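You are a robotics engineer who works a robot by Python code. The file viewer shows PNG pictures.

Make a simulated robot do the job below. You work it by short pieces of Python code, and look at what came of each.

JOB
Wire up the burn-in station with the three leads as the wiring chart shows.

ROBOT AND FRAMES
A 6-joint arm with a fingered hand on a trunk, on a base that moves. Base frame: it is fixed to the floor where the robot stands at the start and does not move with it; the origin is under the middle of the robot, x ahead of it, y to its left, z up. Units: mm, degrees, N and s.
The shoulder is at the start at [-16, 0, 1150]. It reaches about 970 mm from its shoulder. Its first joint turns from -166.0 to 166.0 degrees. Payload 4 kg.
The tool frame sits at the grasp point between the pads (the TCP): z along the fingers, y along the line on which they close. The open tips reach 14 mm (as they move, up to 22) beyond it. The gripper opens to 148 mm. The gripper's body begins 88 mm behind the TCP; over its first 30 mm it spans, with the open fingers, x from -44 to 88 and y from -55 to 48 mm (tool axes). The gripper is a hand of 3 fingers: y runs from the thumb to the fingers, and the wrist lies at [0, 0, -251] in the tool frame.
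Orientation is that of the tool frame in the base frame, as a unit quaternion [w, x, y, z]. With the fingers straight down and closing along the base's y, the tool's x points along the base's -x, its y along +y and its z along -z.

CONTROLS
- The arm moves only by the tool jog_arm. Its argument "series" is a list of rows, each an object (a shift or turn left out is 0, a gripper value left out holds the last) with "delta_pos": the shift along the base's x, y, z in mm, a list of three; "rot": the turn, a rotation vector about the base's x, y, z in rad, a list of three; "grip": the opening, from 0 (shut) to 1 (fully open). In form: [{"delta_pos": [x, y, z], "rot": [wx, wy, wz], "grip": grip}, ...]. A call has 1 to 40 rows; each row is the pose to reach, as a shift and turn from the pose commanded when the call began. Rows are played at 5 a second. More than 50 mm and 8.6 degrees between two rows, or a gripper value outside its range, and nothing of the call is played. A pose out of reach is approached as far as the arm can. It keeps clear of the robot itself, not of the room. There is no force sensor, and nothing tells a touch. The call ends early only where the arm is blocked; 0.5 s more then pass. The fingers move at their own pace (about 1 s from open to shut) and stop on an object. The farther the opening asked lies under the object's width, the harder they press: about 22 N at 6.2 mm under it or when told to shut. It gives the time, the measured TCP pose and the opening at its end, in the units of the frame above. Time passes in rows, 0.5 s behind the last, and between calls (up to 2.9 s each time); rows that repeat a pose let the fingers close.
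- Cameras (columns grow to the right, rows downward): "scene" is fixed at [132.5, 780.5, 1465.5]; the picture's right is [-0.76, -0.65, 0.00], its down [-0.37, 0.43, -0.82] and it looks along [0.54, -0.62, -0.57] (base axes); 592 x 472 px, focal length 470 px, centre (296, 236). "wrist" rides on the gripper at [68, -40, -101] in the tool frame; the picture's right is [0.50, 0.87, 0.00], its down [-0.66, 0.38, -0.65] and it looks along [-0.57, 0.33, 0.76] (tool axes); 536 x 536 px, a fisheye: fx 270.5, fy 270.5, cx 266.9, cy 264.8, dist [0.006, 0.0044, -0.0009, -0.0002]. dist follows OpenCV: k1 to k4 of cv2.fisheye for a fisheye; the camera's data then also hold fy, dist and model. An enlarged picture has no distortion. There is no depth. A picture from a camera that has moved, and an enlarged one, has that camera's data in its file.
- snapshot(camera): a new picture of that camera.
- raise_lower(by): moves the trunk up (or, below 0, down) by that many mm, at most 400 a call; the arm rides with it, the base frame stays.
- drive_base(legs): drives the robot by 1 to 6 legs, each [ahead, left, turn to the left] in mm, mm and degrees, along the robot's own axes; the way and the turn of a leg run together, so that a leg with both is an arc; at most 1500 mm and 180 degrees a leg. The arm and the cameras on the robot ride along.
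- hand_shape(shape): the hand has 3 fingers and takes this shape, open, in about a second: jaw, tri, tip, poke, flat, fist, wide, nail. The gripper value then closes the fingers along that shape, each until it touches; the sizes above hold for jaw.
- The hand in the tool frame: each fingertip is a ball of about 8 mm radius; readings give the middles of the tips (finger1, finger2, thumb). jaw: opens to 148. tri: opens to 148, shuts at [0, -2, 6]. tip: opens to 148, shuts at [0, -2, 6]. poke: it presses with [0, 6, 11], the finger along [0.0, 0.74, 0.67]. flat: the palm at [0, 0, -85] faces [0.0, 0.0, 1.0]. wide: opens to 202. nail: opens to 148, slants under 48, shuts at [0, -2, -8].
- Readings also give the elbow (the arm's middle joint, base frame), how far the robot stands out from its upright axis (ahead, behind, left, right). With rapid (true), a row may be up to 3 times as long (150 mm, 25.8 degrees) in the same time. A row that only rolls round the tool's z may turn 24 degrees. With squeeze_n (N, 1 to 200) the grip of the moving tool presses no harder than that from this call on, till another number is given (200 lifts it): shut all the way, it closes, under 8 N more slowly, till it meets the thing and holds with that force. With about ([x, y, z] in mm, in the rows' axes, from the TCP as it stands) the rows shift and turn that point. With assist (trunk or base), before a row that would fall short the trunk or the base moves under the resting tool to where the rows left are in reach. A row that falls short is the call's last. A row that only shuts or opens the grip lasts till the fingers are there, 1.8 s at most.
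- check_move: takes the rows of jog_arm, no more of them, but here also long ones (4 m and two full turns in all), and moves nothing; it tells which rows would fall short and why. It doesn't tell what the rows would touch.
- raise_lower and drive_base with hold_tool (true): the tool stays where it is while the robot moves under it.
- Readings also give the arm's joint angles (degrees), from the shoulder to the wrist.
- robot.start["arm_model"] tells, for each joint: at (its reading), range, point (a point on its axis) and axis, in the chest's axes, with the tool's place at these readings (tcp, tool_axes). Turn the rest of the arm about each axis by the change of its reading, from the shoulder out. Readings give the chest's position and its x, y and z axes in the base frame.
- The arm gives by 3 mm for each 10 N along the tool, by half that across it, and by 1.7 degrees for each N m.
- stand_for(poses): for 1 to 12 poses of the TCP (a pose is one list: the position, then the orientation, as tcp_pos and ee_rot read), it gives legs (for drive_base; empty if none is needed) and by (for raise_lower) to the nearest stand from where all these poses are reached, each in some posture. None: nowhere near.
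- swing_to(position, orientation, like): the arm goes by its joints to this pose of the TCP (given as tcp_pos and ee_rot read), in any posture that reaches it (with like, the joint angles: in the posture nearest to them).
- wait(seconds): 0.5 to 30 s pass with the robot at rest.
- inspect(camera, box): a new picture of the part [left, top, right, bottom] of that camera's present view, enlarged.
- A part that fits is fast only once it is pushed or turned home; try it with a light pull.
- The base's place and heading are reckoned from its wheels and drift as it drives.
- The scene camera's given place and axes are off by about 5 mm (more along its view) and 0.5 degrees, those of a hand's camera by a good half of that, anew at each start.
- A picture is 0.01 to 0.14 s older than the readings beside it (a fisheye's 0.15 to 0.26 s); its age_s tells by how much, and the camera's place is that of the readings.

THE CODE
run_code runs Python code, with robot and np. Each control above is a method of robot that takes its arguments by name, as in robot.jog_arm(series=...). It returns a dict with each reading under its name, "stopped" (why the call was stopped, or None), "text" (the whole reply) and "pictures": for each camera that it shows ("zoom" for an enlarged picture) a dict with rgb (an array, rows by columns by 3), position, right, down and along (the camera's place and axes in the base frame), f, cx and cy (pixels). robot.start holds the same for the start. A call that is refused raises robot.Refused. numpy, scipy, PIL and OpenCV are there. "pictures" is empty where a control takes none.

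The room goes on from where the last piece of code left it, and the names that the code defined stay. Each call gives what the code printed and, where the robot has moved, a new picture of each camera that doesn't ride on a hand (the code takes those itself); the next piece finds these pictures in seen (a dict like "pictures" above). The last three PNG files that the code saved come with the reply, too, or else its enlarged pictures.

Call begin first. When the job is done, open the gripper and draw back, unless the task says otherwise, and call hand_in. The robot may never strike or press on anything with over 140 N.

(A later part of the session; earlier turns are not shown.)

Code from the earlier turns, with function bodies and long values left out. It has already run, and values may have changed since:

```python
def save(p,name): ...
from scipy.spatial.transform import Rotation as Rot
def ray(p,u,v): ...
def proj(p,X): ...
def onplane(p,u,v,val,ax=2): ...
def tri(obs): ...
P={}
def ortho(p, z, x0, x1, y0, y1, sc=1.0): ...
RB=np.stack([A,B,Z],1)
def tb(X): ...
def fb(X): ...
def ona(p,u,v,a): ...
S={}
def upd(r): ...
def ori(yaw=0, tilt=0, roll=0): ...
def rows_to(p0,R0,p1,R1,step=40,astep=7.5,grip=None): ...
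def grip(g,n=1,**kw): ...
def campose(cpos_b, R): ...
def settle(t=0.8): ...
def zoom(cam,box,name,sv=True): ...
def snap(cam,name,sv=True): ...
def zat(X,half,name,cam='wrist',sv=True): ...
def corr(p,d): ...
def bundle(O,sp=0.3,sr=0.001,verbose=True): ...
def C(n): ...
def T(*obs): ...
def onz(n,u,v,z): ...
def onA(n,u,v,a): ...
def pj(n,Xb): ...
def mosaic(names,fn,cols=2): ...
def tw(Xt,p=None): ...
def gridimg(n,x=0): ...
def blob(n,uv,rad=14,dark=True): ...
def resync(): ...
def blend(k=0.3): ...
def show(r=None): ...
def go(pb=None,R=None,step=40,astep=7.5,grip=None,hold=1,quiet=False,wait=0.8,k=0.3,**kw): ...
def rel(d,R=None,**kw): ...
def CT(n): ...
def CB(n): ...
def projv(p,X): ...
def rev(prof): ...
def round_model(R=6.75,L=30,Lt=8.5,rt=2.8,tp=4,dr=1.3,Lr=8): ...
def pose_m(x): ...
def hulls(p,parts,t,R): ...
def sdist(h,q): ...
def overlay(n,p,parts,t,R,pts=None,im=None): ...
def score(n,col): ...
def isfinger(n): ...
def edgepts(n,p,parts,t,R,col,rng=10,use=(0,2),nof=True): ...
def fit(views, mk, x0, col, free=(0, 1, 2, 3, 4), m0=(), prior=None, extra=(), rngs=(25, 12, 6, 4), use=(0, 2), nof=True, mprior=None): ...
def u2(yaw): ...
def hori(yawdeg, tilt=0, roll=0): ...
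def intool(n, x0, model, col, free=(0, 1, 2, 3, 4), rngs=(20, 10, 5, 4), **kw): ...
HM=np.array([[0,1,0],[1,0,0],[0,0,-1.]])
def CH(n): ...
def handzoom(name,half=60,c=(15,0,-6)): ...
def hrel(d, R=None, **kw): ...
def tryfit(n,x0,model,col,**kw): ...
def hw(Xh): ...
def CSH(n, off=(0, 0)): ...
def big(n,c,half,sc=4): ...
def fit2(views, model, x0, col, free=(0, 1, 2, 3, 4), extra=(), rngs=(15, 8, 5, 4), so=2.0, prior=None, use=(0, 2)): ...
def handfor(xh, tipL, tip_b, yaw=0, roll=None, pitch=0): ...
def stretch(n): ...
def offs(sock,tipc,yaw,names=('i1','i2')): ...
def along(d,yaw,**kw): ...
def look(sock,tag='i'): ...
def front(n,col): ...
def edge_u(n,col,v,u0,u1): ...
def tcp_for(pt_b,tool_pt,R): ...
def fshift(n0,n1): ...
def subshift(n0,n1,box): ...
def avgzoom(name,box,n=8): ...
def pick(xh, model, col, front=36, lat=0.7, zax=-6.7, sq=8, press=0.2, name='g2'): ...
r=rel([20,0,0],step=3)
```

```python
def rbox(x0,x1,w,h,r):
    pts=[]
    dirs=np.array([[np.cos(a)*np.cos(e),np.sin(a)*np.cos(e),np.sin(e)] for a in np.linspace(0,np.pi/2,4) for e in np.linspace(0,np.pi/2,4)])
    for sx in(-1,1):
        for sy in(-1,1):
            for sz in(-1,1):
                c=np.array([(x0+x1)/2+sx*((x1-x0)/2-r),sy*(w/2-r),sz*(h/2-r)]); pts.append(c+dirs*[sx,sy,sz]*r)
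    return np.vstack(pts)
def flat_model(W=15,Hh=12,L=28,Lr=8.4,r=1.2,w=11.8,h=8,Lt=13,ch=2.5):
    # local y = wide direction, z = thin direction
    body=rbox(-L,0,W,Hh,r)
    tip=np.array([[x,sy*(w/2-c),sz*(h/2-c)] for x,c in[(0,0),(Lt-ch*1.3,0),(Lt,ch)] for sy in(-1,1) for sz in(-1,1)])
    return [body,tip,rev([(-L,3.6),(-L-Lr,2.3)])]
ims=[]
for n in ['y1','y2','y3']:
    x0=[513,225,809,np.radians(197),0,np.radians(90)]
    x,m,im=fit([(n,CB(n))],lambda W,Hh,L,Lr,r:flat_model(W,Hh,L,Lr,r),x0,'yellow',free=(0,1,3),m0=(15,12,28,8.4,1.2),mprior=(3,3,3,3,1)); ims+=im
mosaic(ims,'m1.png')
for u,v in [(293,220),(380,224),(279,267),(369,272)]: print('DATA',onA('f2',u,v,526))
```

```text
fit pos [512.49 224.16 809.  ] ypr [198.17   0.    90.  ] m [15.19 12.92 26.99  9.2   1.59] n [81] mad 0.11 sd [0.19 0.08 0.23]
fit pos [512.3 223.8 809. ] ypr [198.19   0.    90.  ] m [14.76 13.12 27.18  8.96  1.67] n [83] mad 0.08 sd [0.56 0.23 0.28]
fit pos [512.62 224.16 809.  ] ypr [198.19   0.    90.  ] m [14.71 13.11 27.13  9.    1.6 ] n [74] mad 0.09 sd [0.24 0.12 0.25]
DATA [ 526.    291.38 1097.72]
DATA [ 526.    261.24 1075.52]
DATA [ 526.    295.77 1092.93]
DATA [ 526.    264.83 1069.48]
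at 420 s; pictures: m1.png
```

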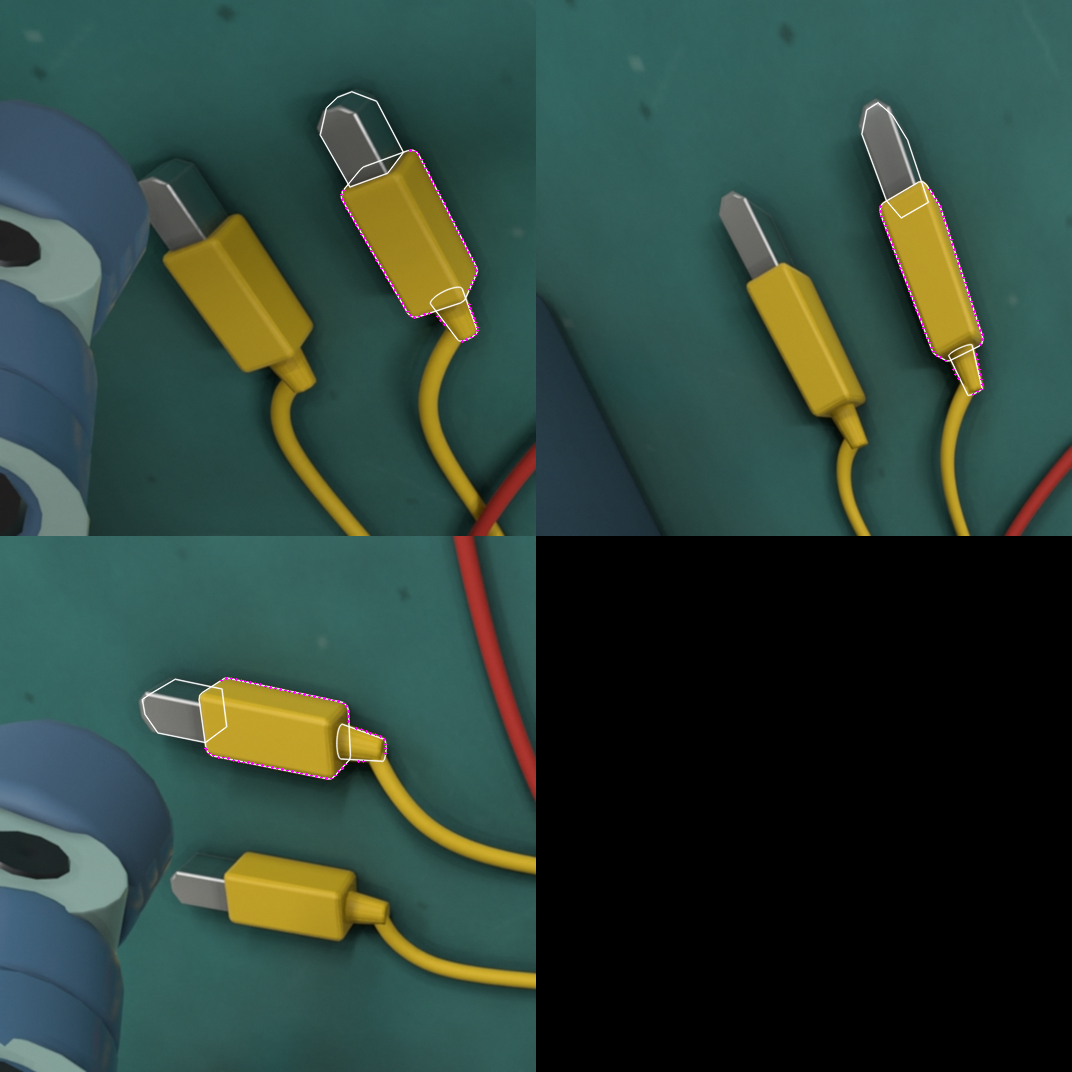

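```python
YEL=flat_model(15,13,27.1,9,1.6,12,8,13,2.2)
go([530,235,950],hori(18))
upd(robot.hand_shape(shape='poke')); settle(.5)
go([528,238,870],step=20,wait=1.0)
zat([535,210,810],55,'y1',sv=False)
xY2,m,i1=fit([('y1',CB('y1'))],lambda:YEL,[512.5,224,809,np.radians(198.2),0,np.radians(90)],'yellow',free=(0,1,3))
xY1,m,i2=fit([('y1',CB('y1'))],lambda:YEL,[528,187,809,np.radians(198.2),0,np.radians(90)],'yellow',free=(0,1,3),rngs=(35,20,10,5,4))
mosaic(i1+i2,'m1.png'); print(S['r']['fingertips'])
```

```text
t 422.5 tcp [529.9 233.9 950.2] err [-0.1 -1.1  0.2] rot err [0.   0.   0.21] y [0.95 0.31 0.  ] z [ 0.  0. -1.] w 146.2 stop None J [-35.0, 29.3, 0.0, 105.3, -5.1, 40.7, 20.8]
t 427.0 tcp [528.02 238.6  869.8 ] err [ 0.02  0.6  -0.2 ] rot err [0.   0.   0.14] y [0.95 0.31 0.  ] z [ 0.  0. -1.] w 0.1 stop None J [-34.9, 38.4, 0.0, 105.4, -6.3, 31.5, 22.2]
fit pos [513.13 225.18 809.  ] ypr [198.18   0.    90.  ] m [] n [104] mad 0.3 sd [0.05 0.05 0.17]
fit pos [525.65 187.47 809.  ] ypr [198.21   0.    90.  ] m [] n [10] mad 0.04 sd [0.22 0.15 2.38]
[[17.4, 9.6, -32.3], [-15.6, 9.7, -31.0], [0.7, -0.3, 6.4]]
at 427 s; pictures: scene, m1.png
```

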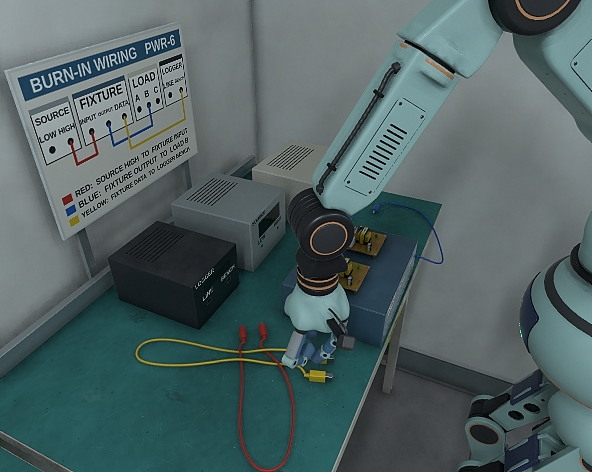

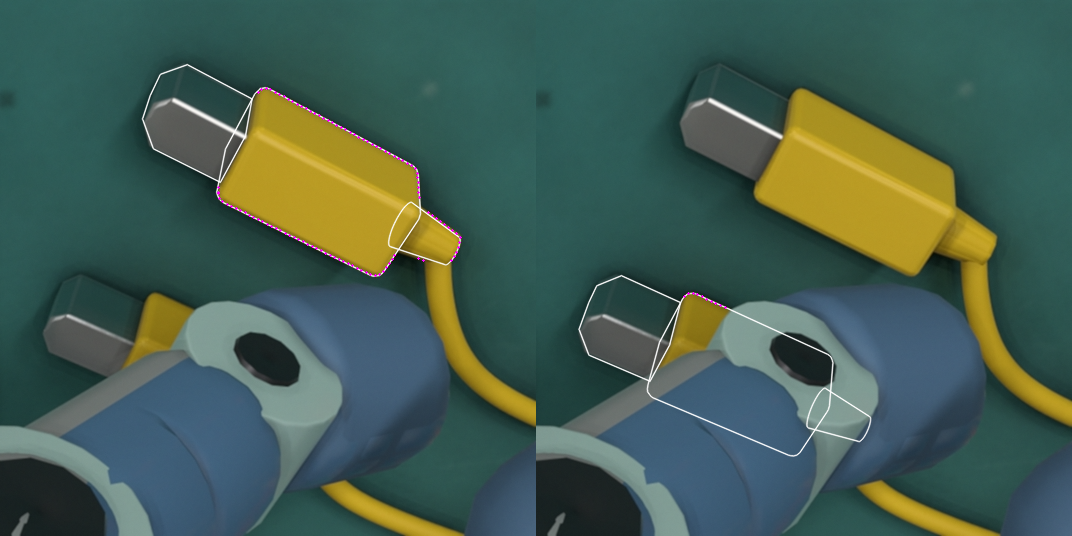

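```python
def touch_top(x,zs=(833,831,829.5,828.5)):
    hd=np.degrees(x[3])-180; c=x[:3]-13.5*u2(x[3])+3*u2(np.radians(hd))
    go([c[0],c[1],845],hori(hd),step=10,k=0,quiet=True); ims=[]
    for z in zs:
        go([c[0],c[1],z],step=4,k=0,wait=.6,quiet=True); handzoom('g2',60,c=(-8,0,-18))
        xx,m,im=tryfit('g2',[-16.5,0,809-z,np.pi,0,np.pi/2],YEL,'yellow',free=(0,1,2)); print(z,tb(S['p'])); ims+=im
    return ims
ims=touch_top(xY2)
zat(hw([0,0,-15]),18,'s2','scene',False)
mosaic([ims[0],ims[-1],'s2'],'m1.png')
```

```text
fit pos [-16.33  -0.51 -24.83] ypr [180.   0.  90.] m [] n [63] mad 0.09 sd [0.19 0.27 0.56]
833 [528.18 231.17 832.1 ]
fit pos [-16.37  -0.44 -22.72] ypr [180.   0.  90.] m [] n [65] mad 0.08 sd [0.18 0.26 0.53]
831 [527.82 230.65 831.6 ]
fit pos [-16.18  -0.43 -21.53] ypr [180.   0.  90.] m [] n [65] mad 0.06 sd [0.18 0.25 0.51]
829.5 [528.81 230.47 829.7 ]
fit pos [-16.16  -0.42 -21.65] ypr [180.   0.  90.] m [] n [65] mad 0.06 sd [0.18 0.25 0.52]
828.5 [528.84 230.56 829.8 ]
at 434 s; pictures: scene, m1.png
```

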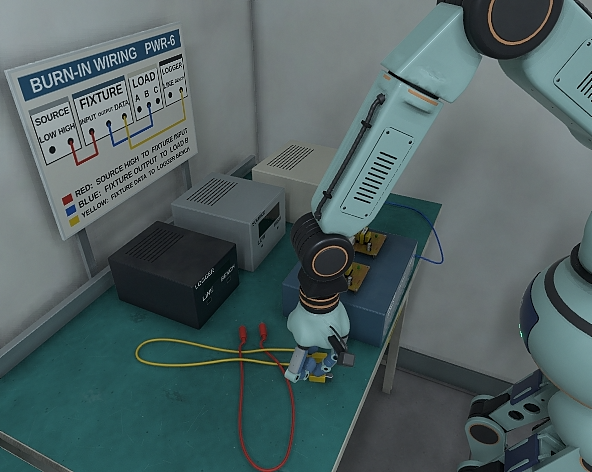

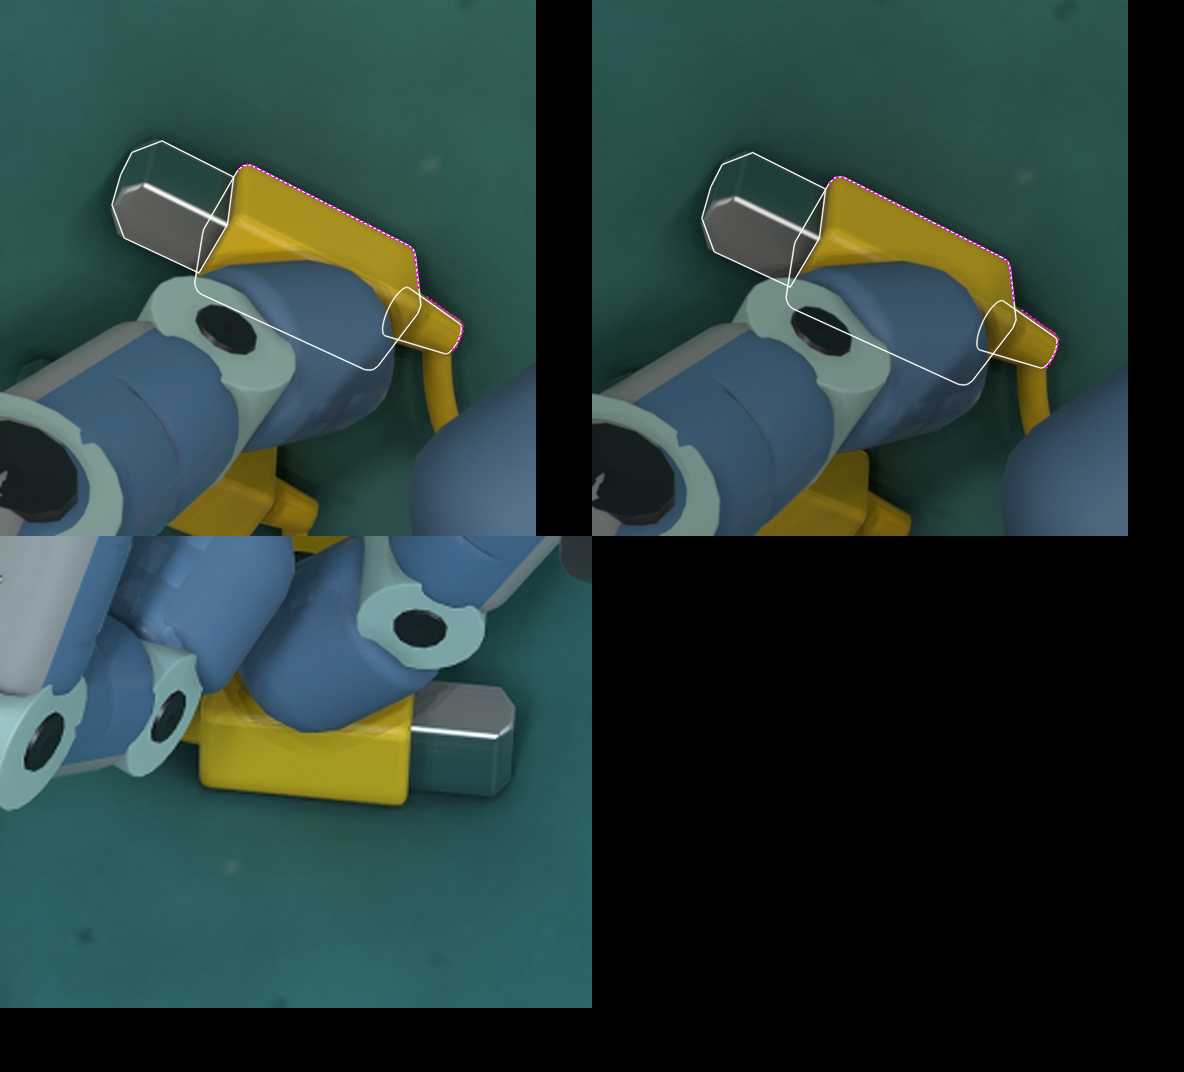

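```python
def roll_over(sgn=1):
    ims=[]
    for d in [[0,6*sgn,1.4],[0,7*sgn,0.6],[0,7*sgn,-0.5],[0,5*sgn,-1.0]]:
        hrel(d,step=1.2,wait=.5,quiet=True); zat(hw([0,0,-15]),18,'s2','scene',False); ims.append(P['s2']['rgb'].copy())
    return ims
ims=roll_over(); mosaic(ims,'m1.png')
rel([0,0,35],step=6); zat([525,225,810],22,'s3','scene')
```

```text
t 445.0 tcp [520.26 255.08 863.5 ] err [-0.74  1.   -0.5 ] rot err [0.   0.   0.03] y [0.95 0.31 0.  ] z [ 0.  0. -1.] w 0.1 stop None J [-36.9, 39.7, 0.0, 104.5, -6.7, 31.2, 24.6]
at 445 s; pictures: scene, m1.png, s3.png
```

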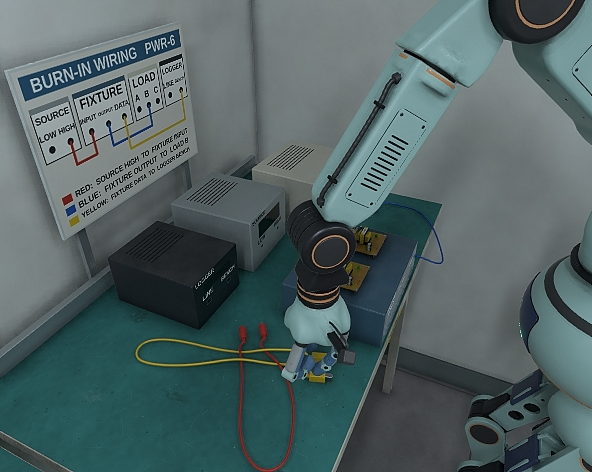

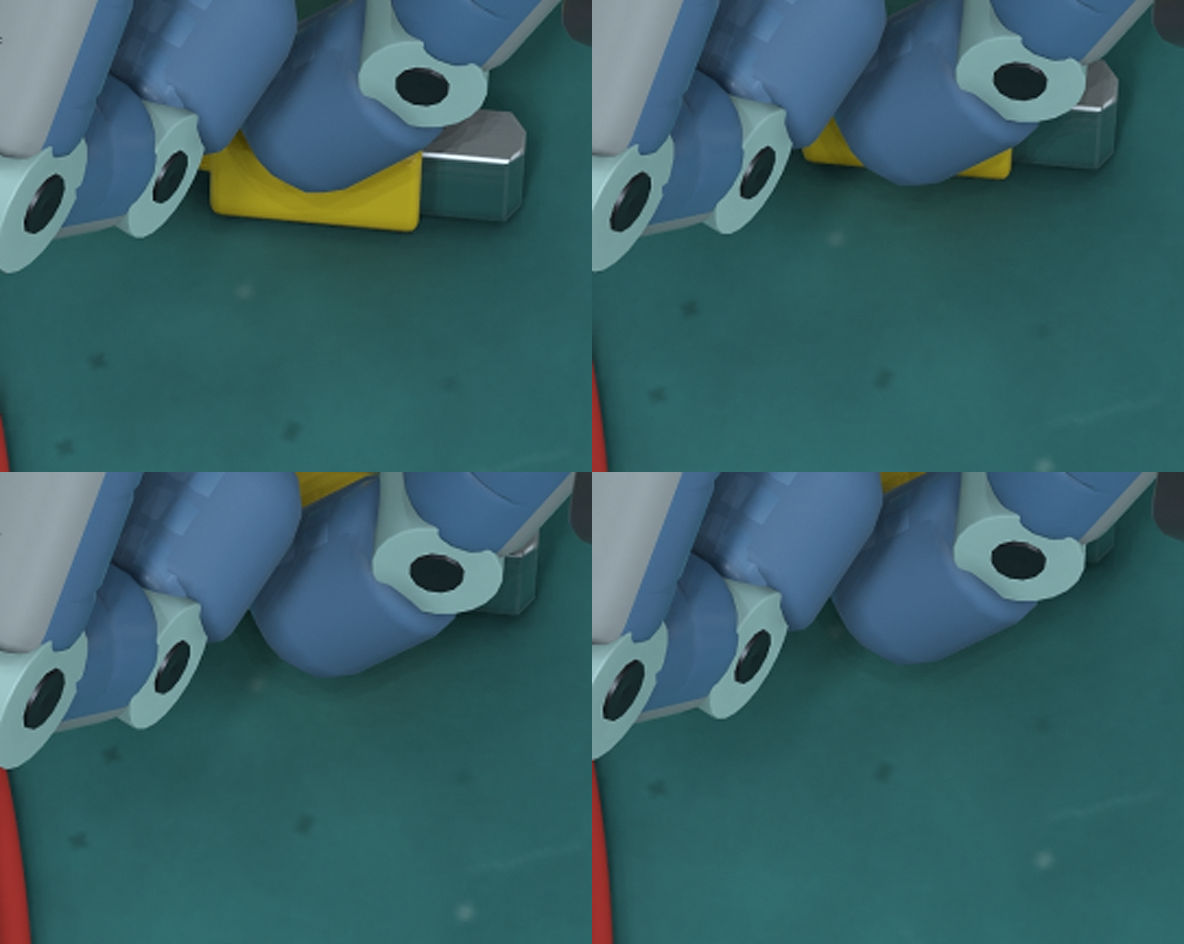

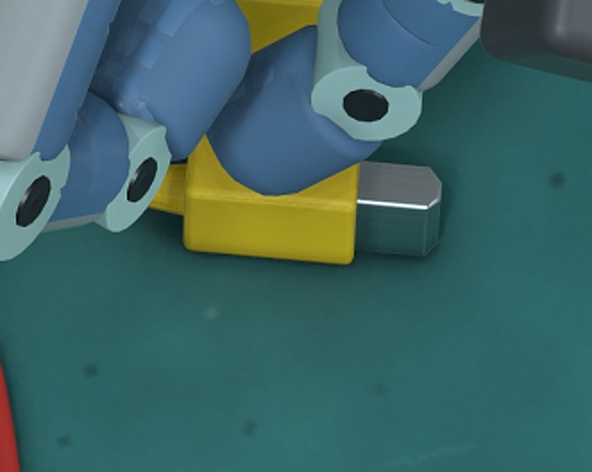

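```python
def push_over(x,zt=823,sgn=1,steps=(6,5,5,3)):
    hd=np.degrees(x[3])-180; lat=u2(np.radians(hd+90))*sgn; c=x[:3]-13.5*u2(x[3])+2*u2(np.radians(hd))-18*lat
    go([c[0],c[1],850],hori(hd),step=10,k=0,quiet=True); go([c[0],c[1],zt],step=4,k=0); ims=[]
    for d in steps:
        rel(lat*d,step=1.2,wait=.5,quiet=True); handzoom('g2',60,c=(-8,12*sgn,-18)); ims.append(P['g2']['rgb'].copy())
    return ims
ims=push_over(xY2); mosaic(ims,'m1.png')
```

```text
t 449.6 tcp [532.76 212.69 823.7 ] err [-0.71 -0.22  0.7 ] rot err [0.   0.   0.03] y [0.95 0.31 0.  ] z [ 0.  0. -1.] w 0.1 stop None J [-31.8, 43.3, 0.0, 106.4, -7.1, 25.4, 20.2]
at 457 s; pictures: scene, m1.png
```

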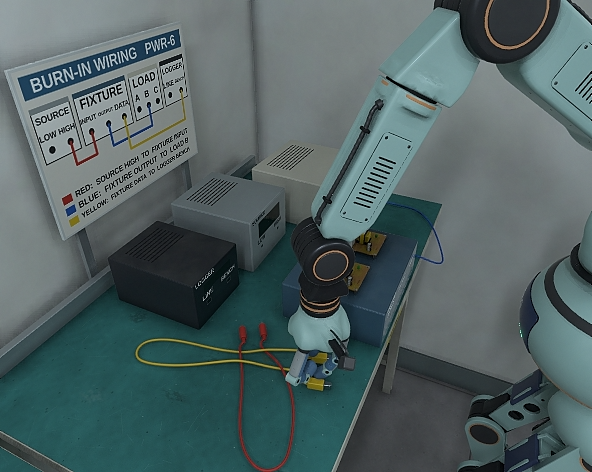

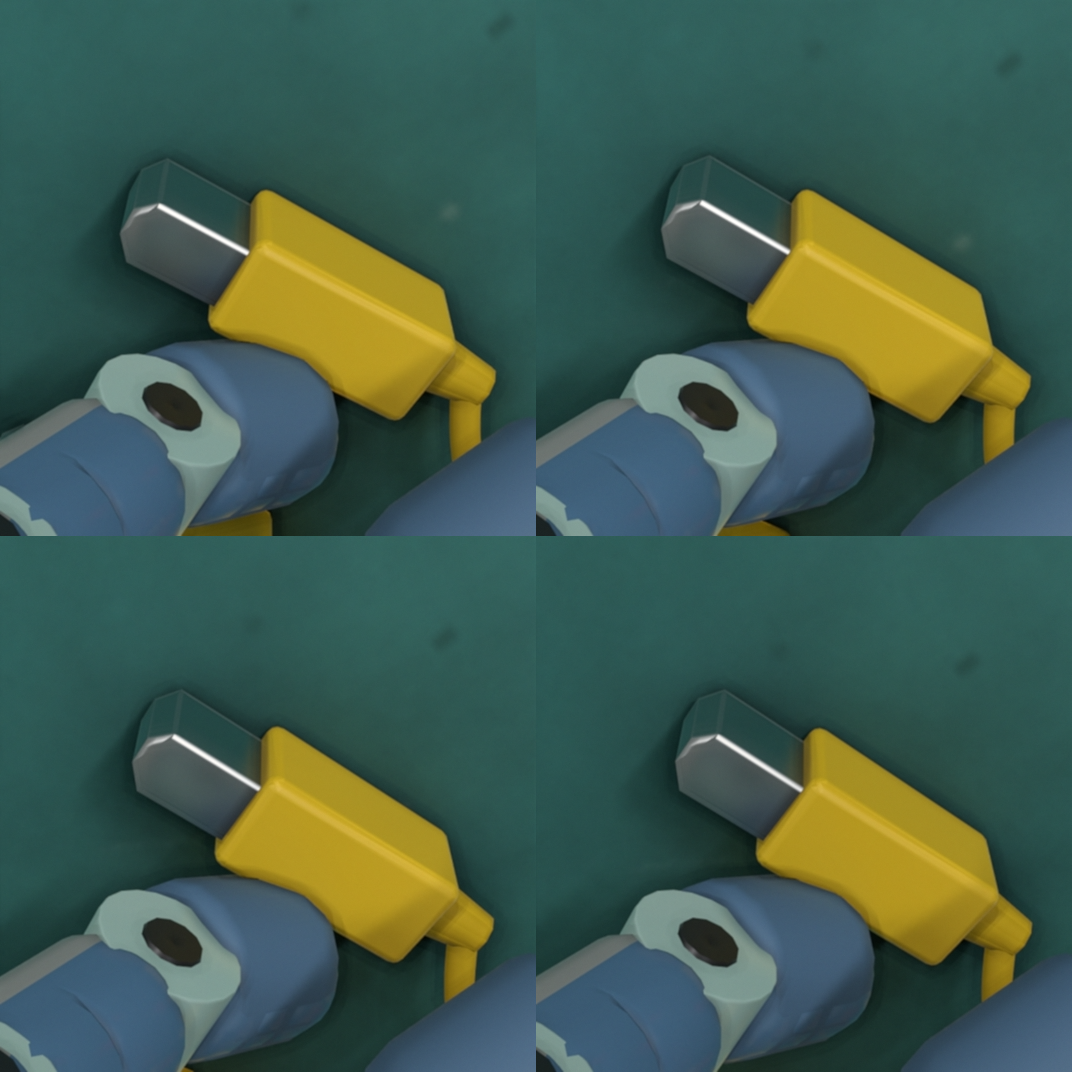

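```python
hrel([0,-5,0],wait=.5,quiet=True); rel([0,0,25],step=6)
def locate(x0,model,col,name='y1',half=50,free=(0,1,3),rngs=(40,25,12,6,4),**kw):
    zat(np.array(x0[:3])-13*u2(x0[3]),half,name,sv=False)
    return fit([(name,CB(name))],lambda:model,x0,col,free=free,rngs=rngs,**kw)
xY2,m,ims=locate([509,239,809,np.radians(194),0,np.pi/2],YEL,'yellow')
def press_roll(x,sgn=1,path=((5,0),(5,-.5),(5,-1.7),(4,-2.5)),z0=828.3):
    hd=np.degrees(x[3])-180; lat=u2(np.radians(hd+90))*sgn; c=x[:3]-13.5*u2(x[3])+3*u2(np.radians(hd))+3.0*lat
    go([c[0],c[1],842],hori(hd),step=10,k=0,quiet=True); go([c[0],c[1],z0],step=3,k=0); ims=[]
    for d,dz in path:
        rel(lat*d+[0,0,dz],step=1.2,wait=.5,quiet=True); handzoom('g2',60,c=(-8,0,-18)); ims.append(P['g2']['rgb'].copy())
    return ims
mosaic(ims,'m2.png',1)
ims=press_roll(xY2); mosaic(ims,'m1.png')
```

```text
t 459.9 tcp [527.93 226.66 848.  ] err [-1.17  0.45  0.  ] rot err [0.   0.   0.03] y [0.95 0.31 0.  ] z [ 0.  0. -1.] w 0.1 stop None J [-33.6, 40.6, 0.0, 106.3, -6.7, 28.4, 21.5]
fit pos [510.09 240.63 809.  ] ypr [193.19   0.    90.  ] m [] n [124] mad 0.58 sd [0.04 0.04 0.13]
t 463.7 tcp [525.23 247.   830.8 ] err [-0.24 -0.32  2.5 ] rot err [ 0.    0.   -0.11] y [0.97 0.23 0.  ] z [ 0.  0. -1.] w 0.1 stop None J [-35.7, 43.8, 0.0, 103.8, -7.3, 27.9, 29.1]
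at 472 s; pictures: scene, m2.png, m1.png
```

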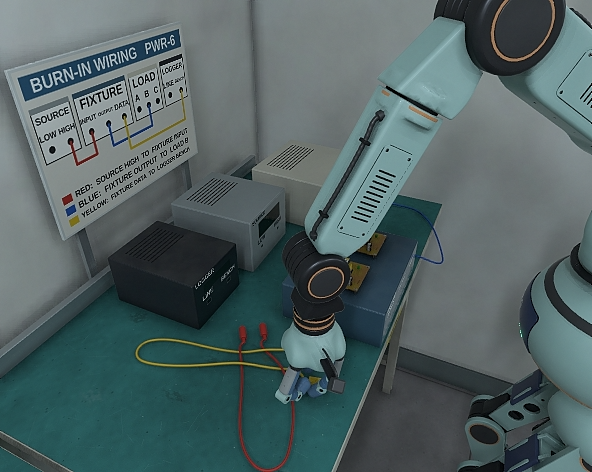

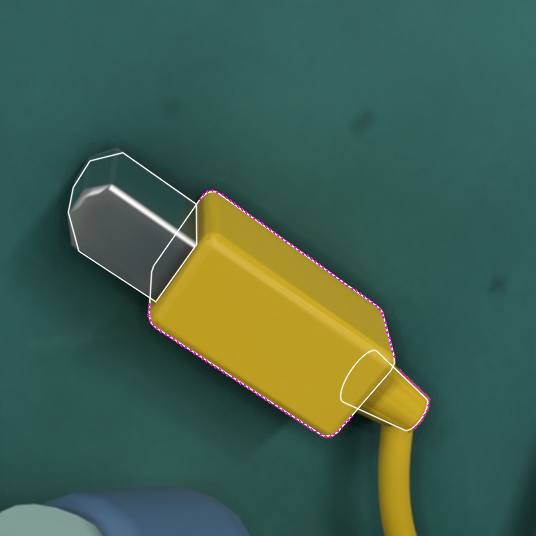

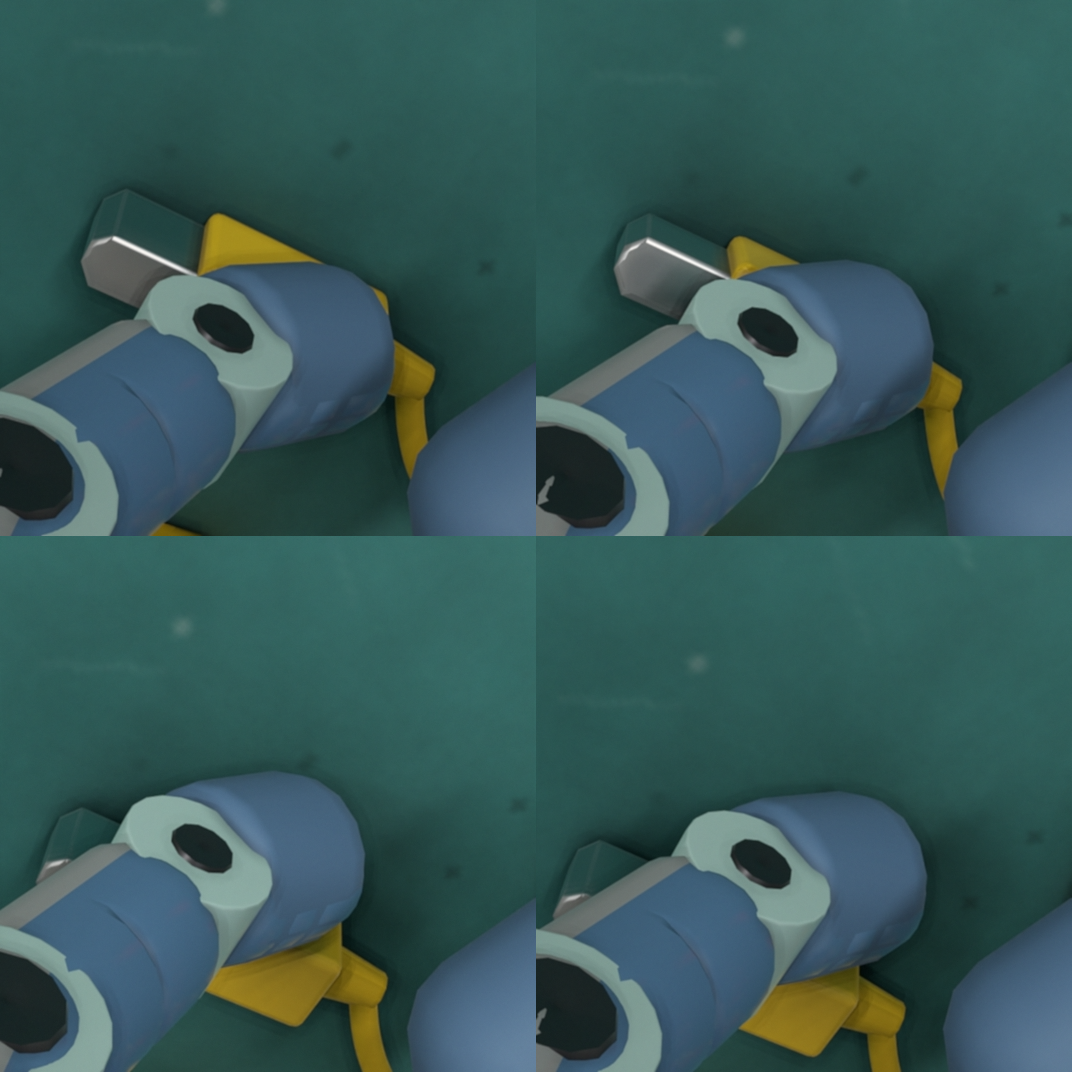

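```python
rel([0,0,25],step=6)
go([530,225,850],hori(13),k=0)
xY2,m,ims=locate([511,240,809,np.radians(194),0,np.pi/2],YEL,'yellow')
def rise_push(x,sgn=1,zt=817.6,path=((4.5,0),(5,7),(8,4),(7,0.5))):
    hd=np.degrees(x[3])-180; lat=u2(np.radians(hd+90))*sgn; c=x[:3]-13.5*u2(x[3])+3*u2(np.radians(hd))-18.5*lat
    go([c[0],c[1],845],hori(hd),step=10,k=0,quiet=True); go([c[0],c[1],zt],step=4,k=0); ims=[]
    for d,dz in path:
        rel(lat*d+[0,0,dz],step=1.5,wait=.5,quiet=True); handzoom('g2',60,c=(-8,12*sgn,-15)); ims.append(P['g2']['rgb'].copy())
    return ims
mosaic(ims,'m2.png',1)
ims=rise_push(xY2); mosaic(ims,'m1.png')
```

```text
t 473.7 tcp [521.25 266.13 847.5 ] err [ 0.11  0.32 -1.1 ] rot err [-0.08  0.24 -0.11] y [ 0.97  0.23 -0.  ] z [-0. -0. -1.] w 0.1 stop None J [-37.8, 42.3, 0.0, 102.5, -7.0, 30.8, 30.8]
t 475.3 tcp [529.68 224.81 848.5 ] err [-0.32 -0.19 -1.5 ] rot err [-0.07  0.25  0.07] y [ 0.97  0.23 -0.  ] z [-0. -0. -1.] w 0.1 stop None J [-33.5, 40.4, 0.0, 106.2, -6.8, 28.7, 26.4]
fit pos [508.   239.87 809.  ] ypr [193.25   0.    90.  ] m [] n [127] mad 0.26 sd [0.03 0.03 0.11]
t 479.3 tcp [528.62 226.88 817.3 ] err [ 0.31  1.24 -0.3 ] rot err [-0.08  0.24 -0.18] y [ 0.97  0.23 -0.  ] z [-0. -0. -1.] w 0.1 stop None J [-33.4, 44.5, 0.0, 105.4, -7.5, 25.5, 27.2]
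at 487 s; pictures: scene, m2.png, m1.png
```

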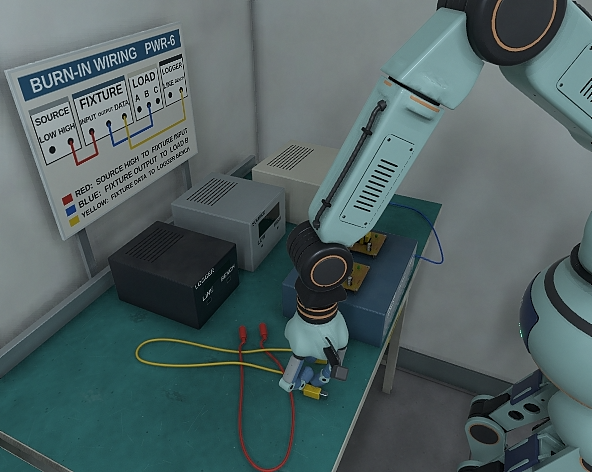

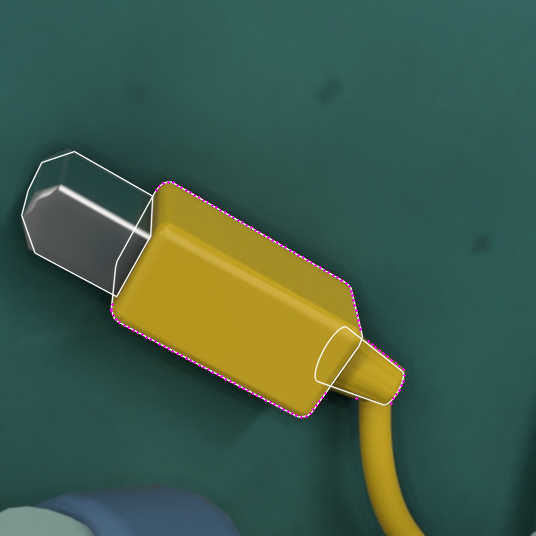

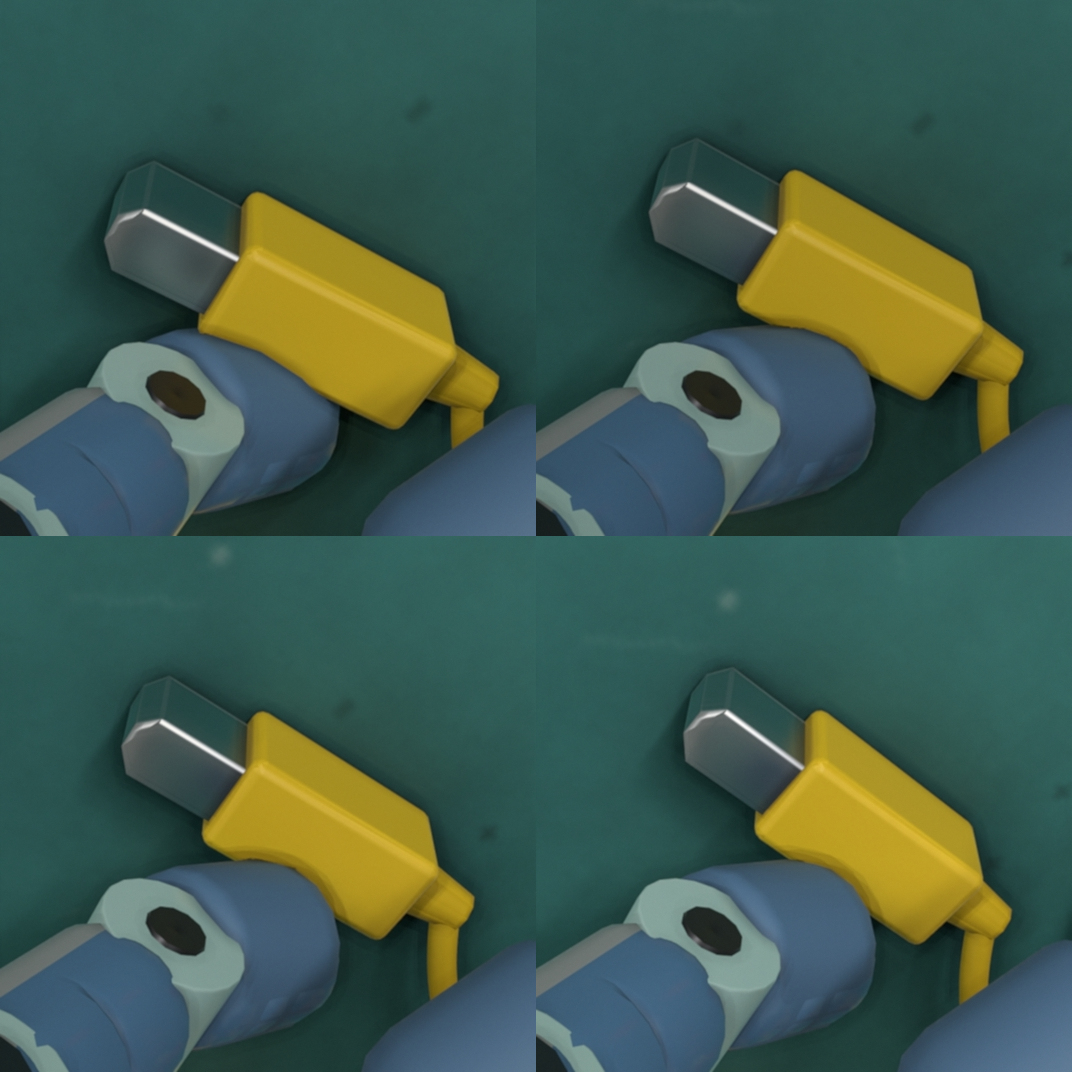

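```python
hrel([0,-6,0],wait=.5,quiet=True); rel([0,0,40],step=8)
upd(robot.hand_shape(shape='jaw')); settle(.5)
go([570,270,880],hori(8,4),k=0.3)
xY2,m,ims=locate([503,262,809,np.radians(185),0,np.pi/2],YEL,'yellow',half=60)
mosaic(ims,'m1.png',1); print(S['r']['fingertips'])
```

```text
t 490.1 tcp [524.19 243.76 869.4 ] err [0.13 0.1  0.3 ] rot err [ 0.    0.   -0.08] y [0.97 0.23 0.  ] z [ 0.  0. -1.] w 0.1 stop None J [-35.7, 38.7, 0.0, 105.3, -6.6, 31.5, 28.3]
t 493.1 tcp [570.04 270.87 880.2 ] err [0.04 0.87 0.2 ] rot err [-0.11 -0.21 -0.14] y [0.99 0.14 0.07] z [ 0.07  0.01 -1.  ] w 147.9 stop None J [-36.2, 41.1, 0.0, 97.1, -10.1, 33.8, 36.7]
fit pos [507.43 260.74 809.  ] ypr [184.07   0.    90.  ] m [] n [86] mad 0.17 sd [0.06 0.06 0.22]
[[70.3, 41.5, 5.8], [-71.3, 41.1, 5.5], [-0.1, -81.5, 6.6]]
at 493 s; pictures: scene, m1.png
```

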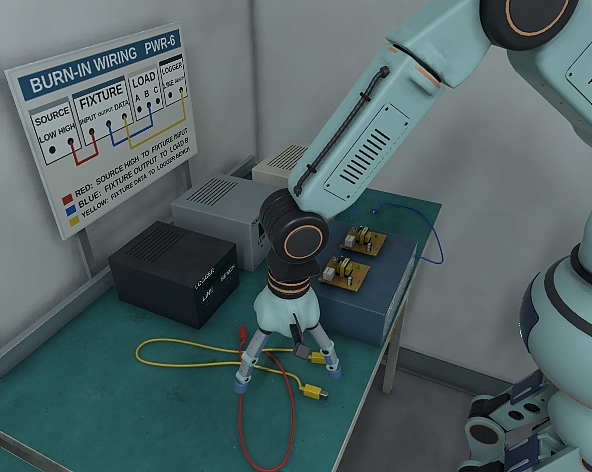

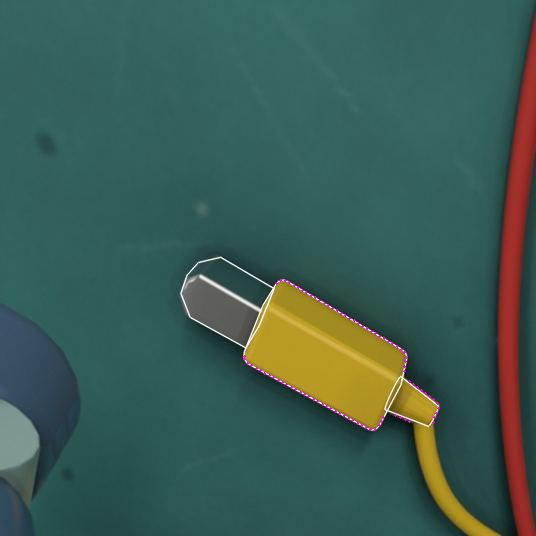

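```python
hd=np.degrees(xY2[3])-180; lat=-u2(np.radians(hd+90)); Rr=hori(hd,4)
c=xY2[:3]-13.5*u2(xY2[3])+1.0*lat
ims=[]
go(tcp_for([c[0],c[1],840],[0,-82,6],Rr),Rr,step=12,k=0)
def toH(xb):
    RH=RB.T@S['cR']@HM; t=RH.T@(xb[:3]-tb(S['cp'])); R=RH.T@Rot.from_euler('ZYX',xb[3:6]).as_matrix()
    return np.concatenate([t,Rot.from_matrix(R).as_euler('ZYX')])
for z in [829,826,824.5,823,821.5]:
    go(tcp_for([c[0],c[1],z],[0,-82,6],Rr),step=3,k=0,wait=.6,quiet=True); x0=toH(xY2)
    handzoom('g2',60,c=x0[:3]+[13,0,0]); xx,m,im=tryfit('g2',x0,YEL,'yellow',free=(0,1,2)); ims+=im; print(z,x0[:3],tb(S['p']-S['cp']))
zat(c,18,'s2','scene',False); mosaic([ims[0],ims[-1],'s2'],'m1.png')
```

```text
t 495.1 tcp [601.59 266.61 851.4 ] err [-0.55  0.12 -0.31] rot err [-0.21  0.07  0.12] y [0.99 0.07 0.07] z [ 0.07  0.   -1.  ] w 147.9 stop None J [-33.8, 46.8, 0.0, 90.7, -9.5, 34.7, 37.3]
fit pos [-96.65   1.19 -25.2 ] ypr [180.  -4.  90.] m [] n [80] mad 0.13 sd [0.1  0.18 0.35]
829 [-96.86   1.   -25.01] [-0.88  1.15 -0.61]
fit pos [-96.42   1.2  -22.18] ypr [180.  -4.  90.] m [] n [79] mad 0.14 sd [0.1  0.17 0.34]
826 [-96.65   1.   -22.02] [ 0.79 -0.26 -0.31]
fit pos [-96.38   1.24 -21.13] ypr [180.  -4.  90.] m [] n [78] mad 0.14 sd [0.1  0.18 0.36]
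824.5 [-96.55   1.   -20.52] [ 0.37  0.79 -0.11]
fit pos [-96.2    1.19 -19.71] ypr [180.  -4.  90.] m [] n [79] mad 0.13 sd [0.1  0.18 0.34]
823 [-96.44   1.   -19.02] [ 0.2  -0.51 -0.51]
fit pos [-95.98   1.25 -18.45] ypr [180.  -4.  90.] m [] n [78] mad 0.17 sd [0.1  0.18 0.35]
821.5 [-96.34   1.   -17.53] [-0.35  0.48  0.49]
at 501 s; pictures: scene, m1.png
```

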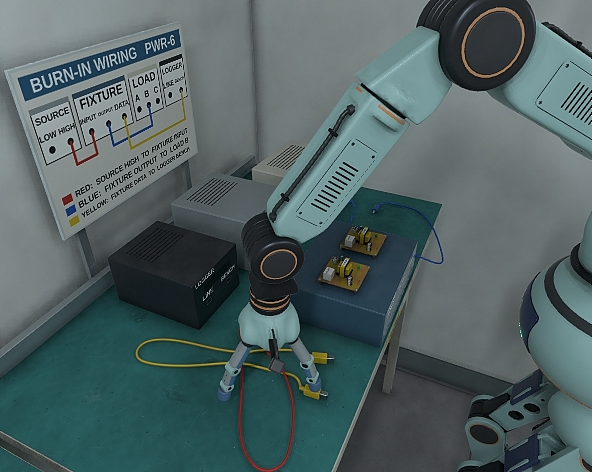

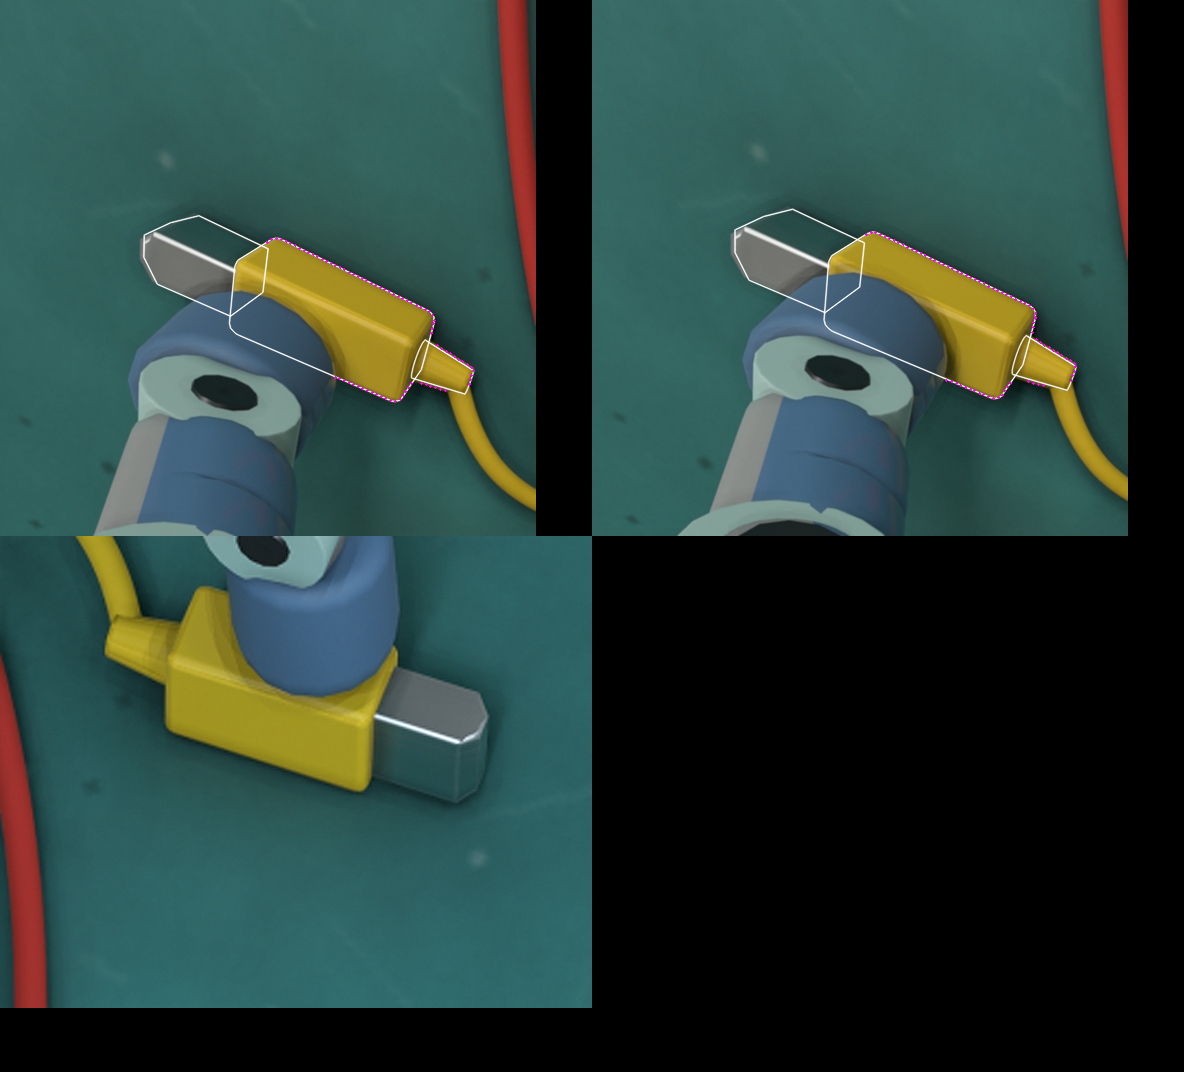

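```python
ims=[]
for d,dz in [(5,.5),(5,0),(5,-.5),(5,-1)]:
    r=rel(lat*d+[0,0,dz],step=1.2,wait=.5,quiet=True); print(r['fingertips'][2]); zat(c+lat*8,18,'s2','scene',False); ims.append(P['s2']['rgb'].copy())
mosaic(ims,'m1.png')
```

```text
[-0.1, -81.5, 6.6]
[-0.1, -81.5, 6.6]
[-0.1, -81.5, 6.6]
[-0.1, -81.5, 6.6]
at 509 s; pictures: scene, m1.png
```

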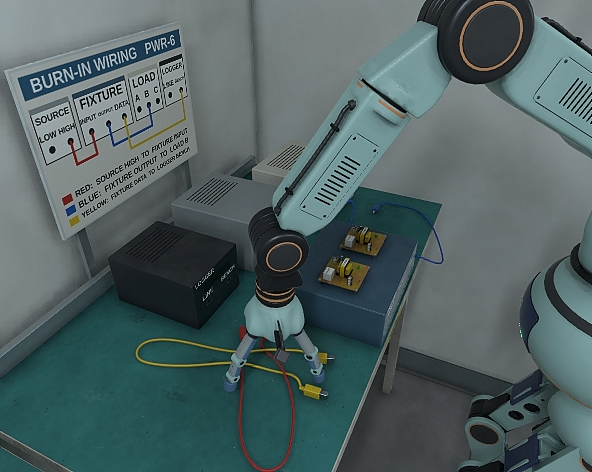

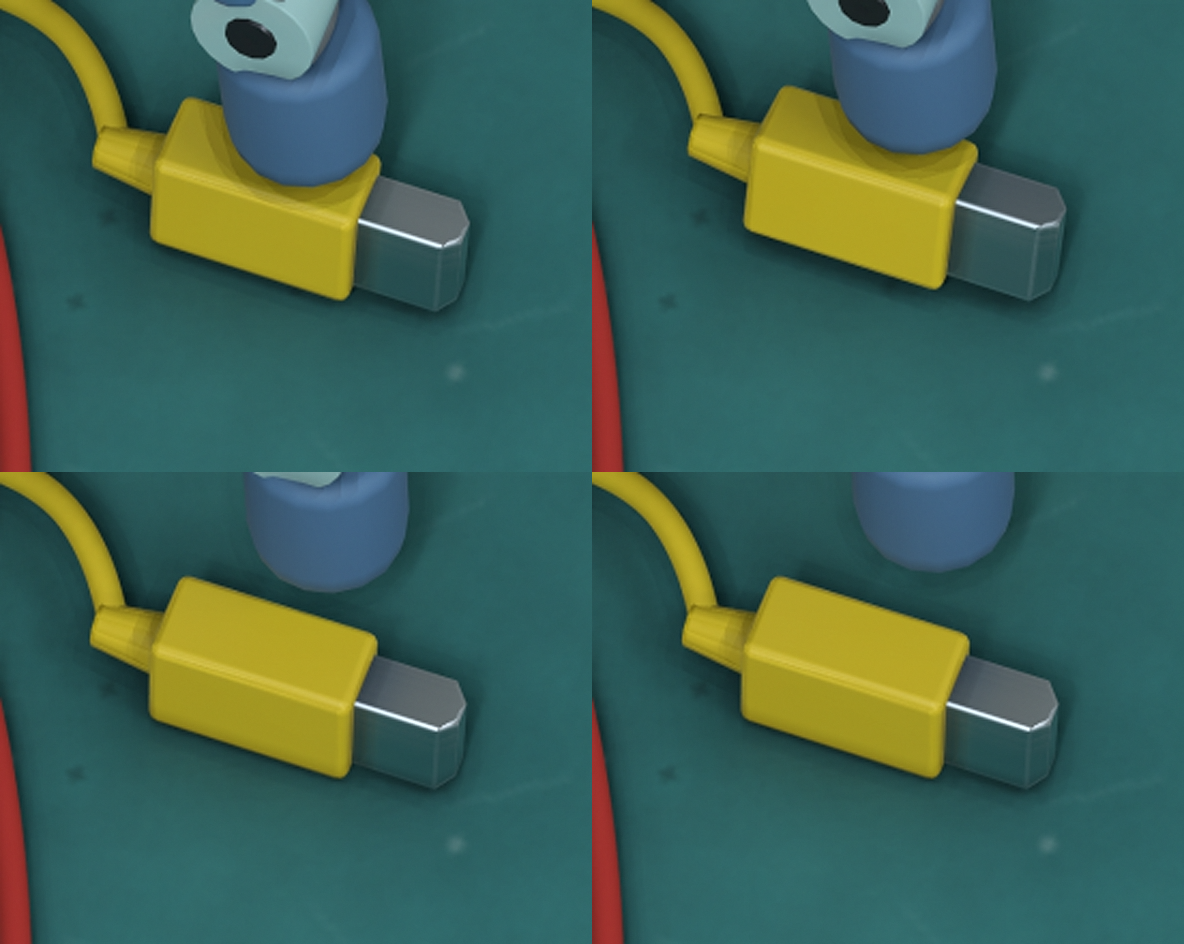

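```python
rel([0,0,12],step=4,quiet=True,wait=.5)
c=xY2[:3]-13.5*u2(xY2[3])-1.0*lat+2*u2(np.radians(hd))
go(tcp_for([c[0],c[1],830],[0,-82,6],Rr),step=5,k=0,wait=.6,quiet=True)
for z in [822,820,818]:
    r=go(tcp_for([c[0],c[1],z],[0,-82,6],Rr),step=3,k=0,wait=.6,quiet=True); x0=toH(xY2)
    handzoom('g2',60,c=x0[:3]+[13,0,0]); xx,m,im=tryfit('g2',x0,YEL,'yellow',free=(0,1,2)); print(z,x0[:3],tb(S['p']-S['cp']),r['fingertips'][2])
ims=[]
for d,dz in [(6,.5),(5,0),(5,-.5),(5,-1)]:
    r=rel(lat*d+[0,0,dz],step=1.2,wait=.5,quiet=True); print(r['fingertips'][2],tb(S['p']-S['cp'])); zat(c+lat*8,18,'s2','scene',False); ims.append(P['s2']['rgb'].copy())
mosaic(ims,'m1.png')
```

```text
fit pos [-97.9   -1.15 -18.65] ypr [180.  -4.  90.] m [] n [74] mad 0.14 sd [0.12 0.23 0.43]
822 [-98.37  -1.   -17.89] [0.36 0.73 0.29] [-0.1, -81.5, 6.6]
fit pos [-97.74  -1.09 -17.55] ypr [180.  -4.  90.] m [] n [75] mad 0.17 sd [0.12 0.23 0.44]
820 [-98.23  -1.   -15.89] [0.91 0.47 0.19] [-0.1, -81.5, 6.6]
fit pos [-98.15  -1.27 -17.38] ypr [180.  -4.  90.] m [] n [74] mad 0.34 sd [0.12 0.25 0.45]
818 [-98.09  -1.   -13.9 ] [0.84 0.59 3.29] [-0.1, -83.0, 6.0]
[-0.2, -82.4, 5.6] [-0.07  0.89  2.49]
[-0.2, -82.4, 5.6] [-0.78  0.67  1.79]
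[-0.6, -81.2, 6.0] [-0.35  0.03  2.39]
[0.1, -82.3, 6.4] [0.74 0.64 0.19]
at 524 s; pictures: scene, m1.png
```

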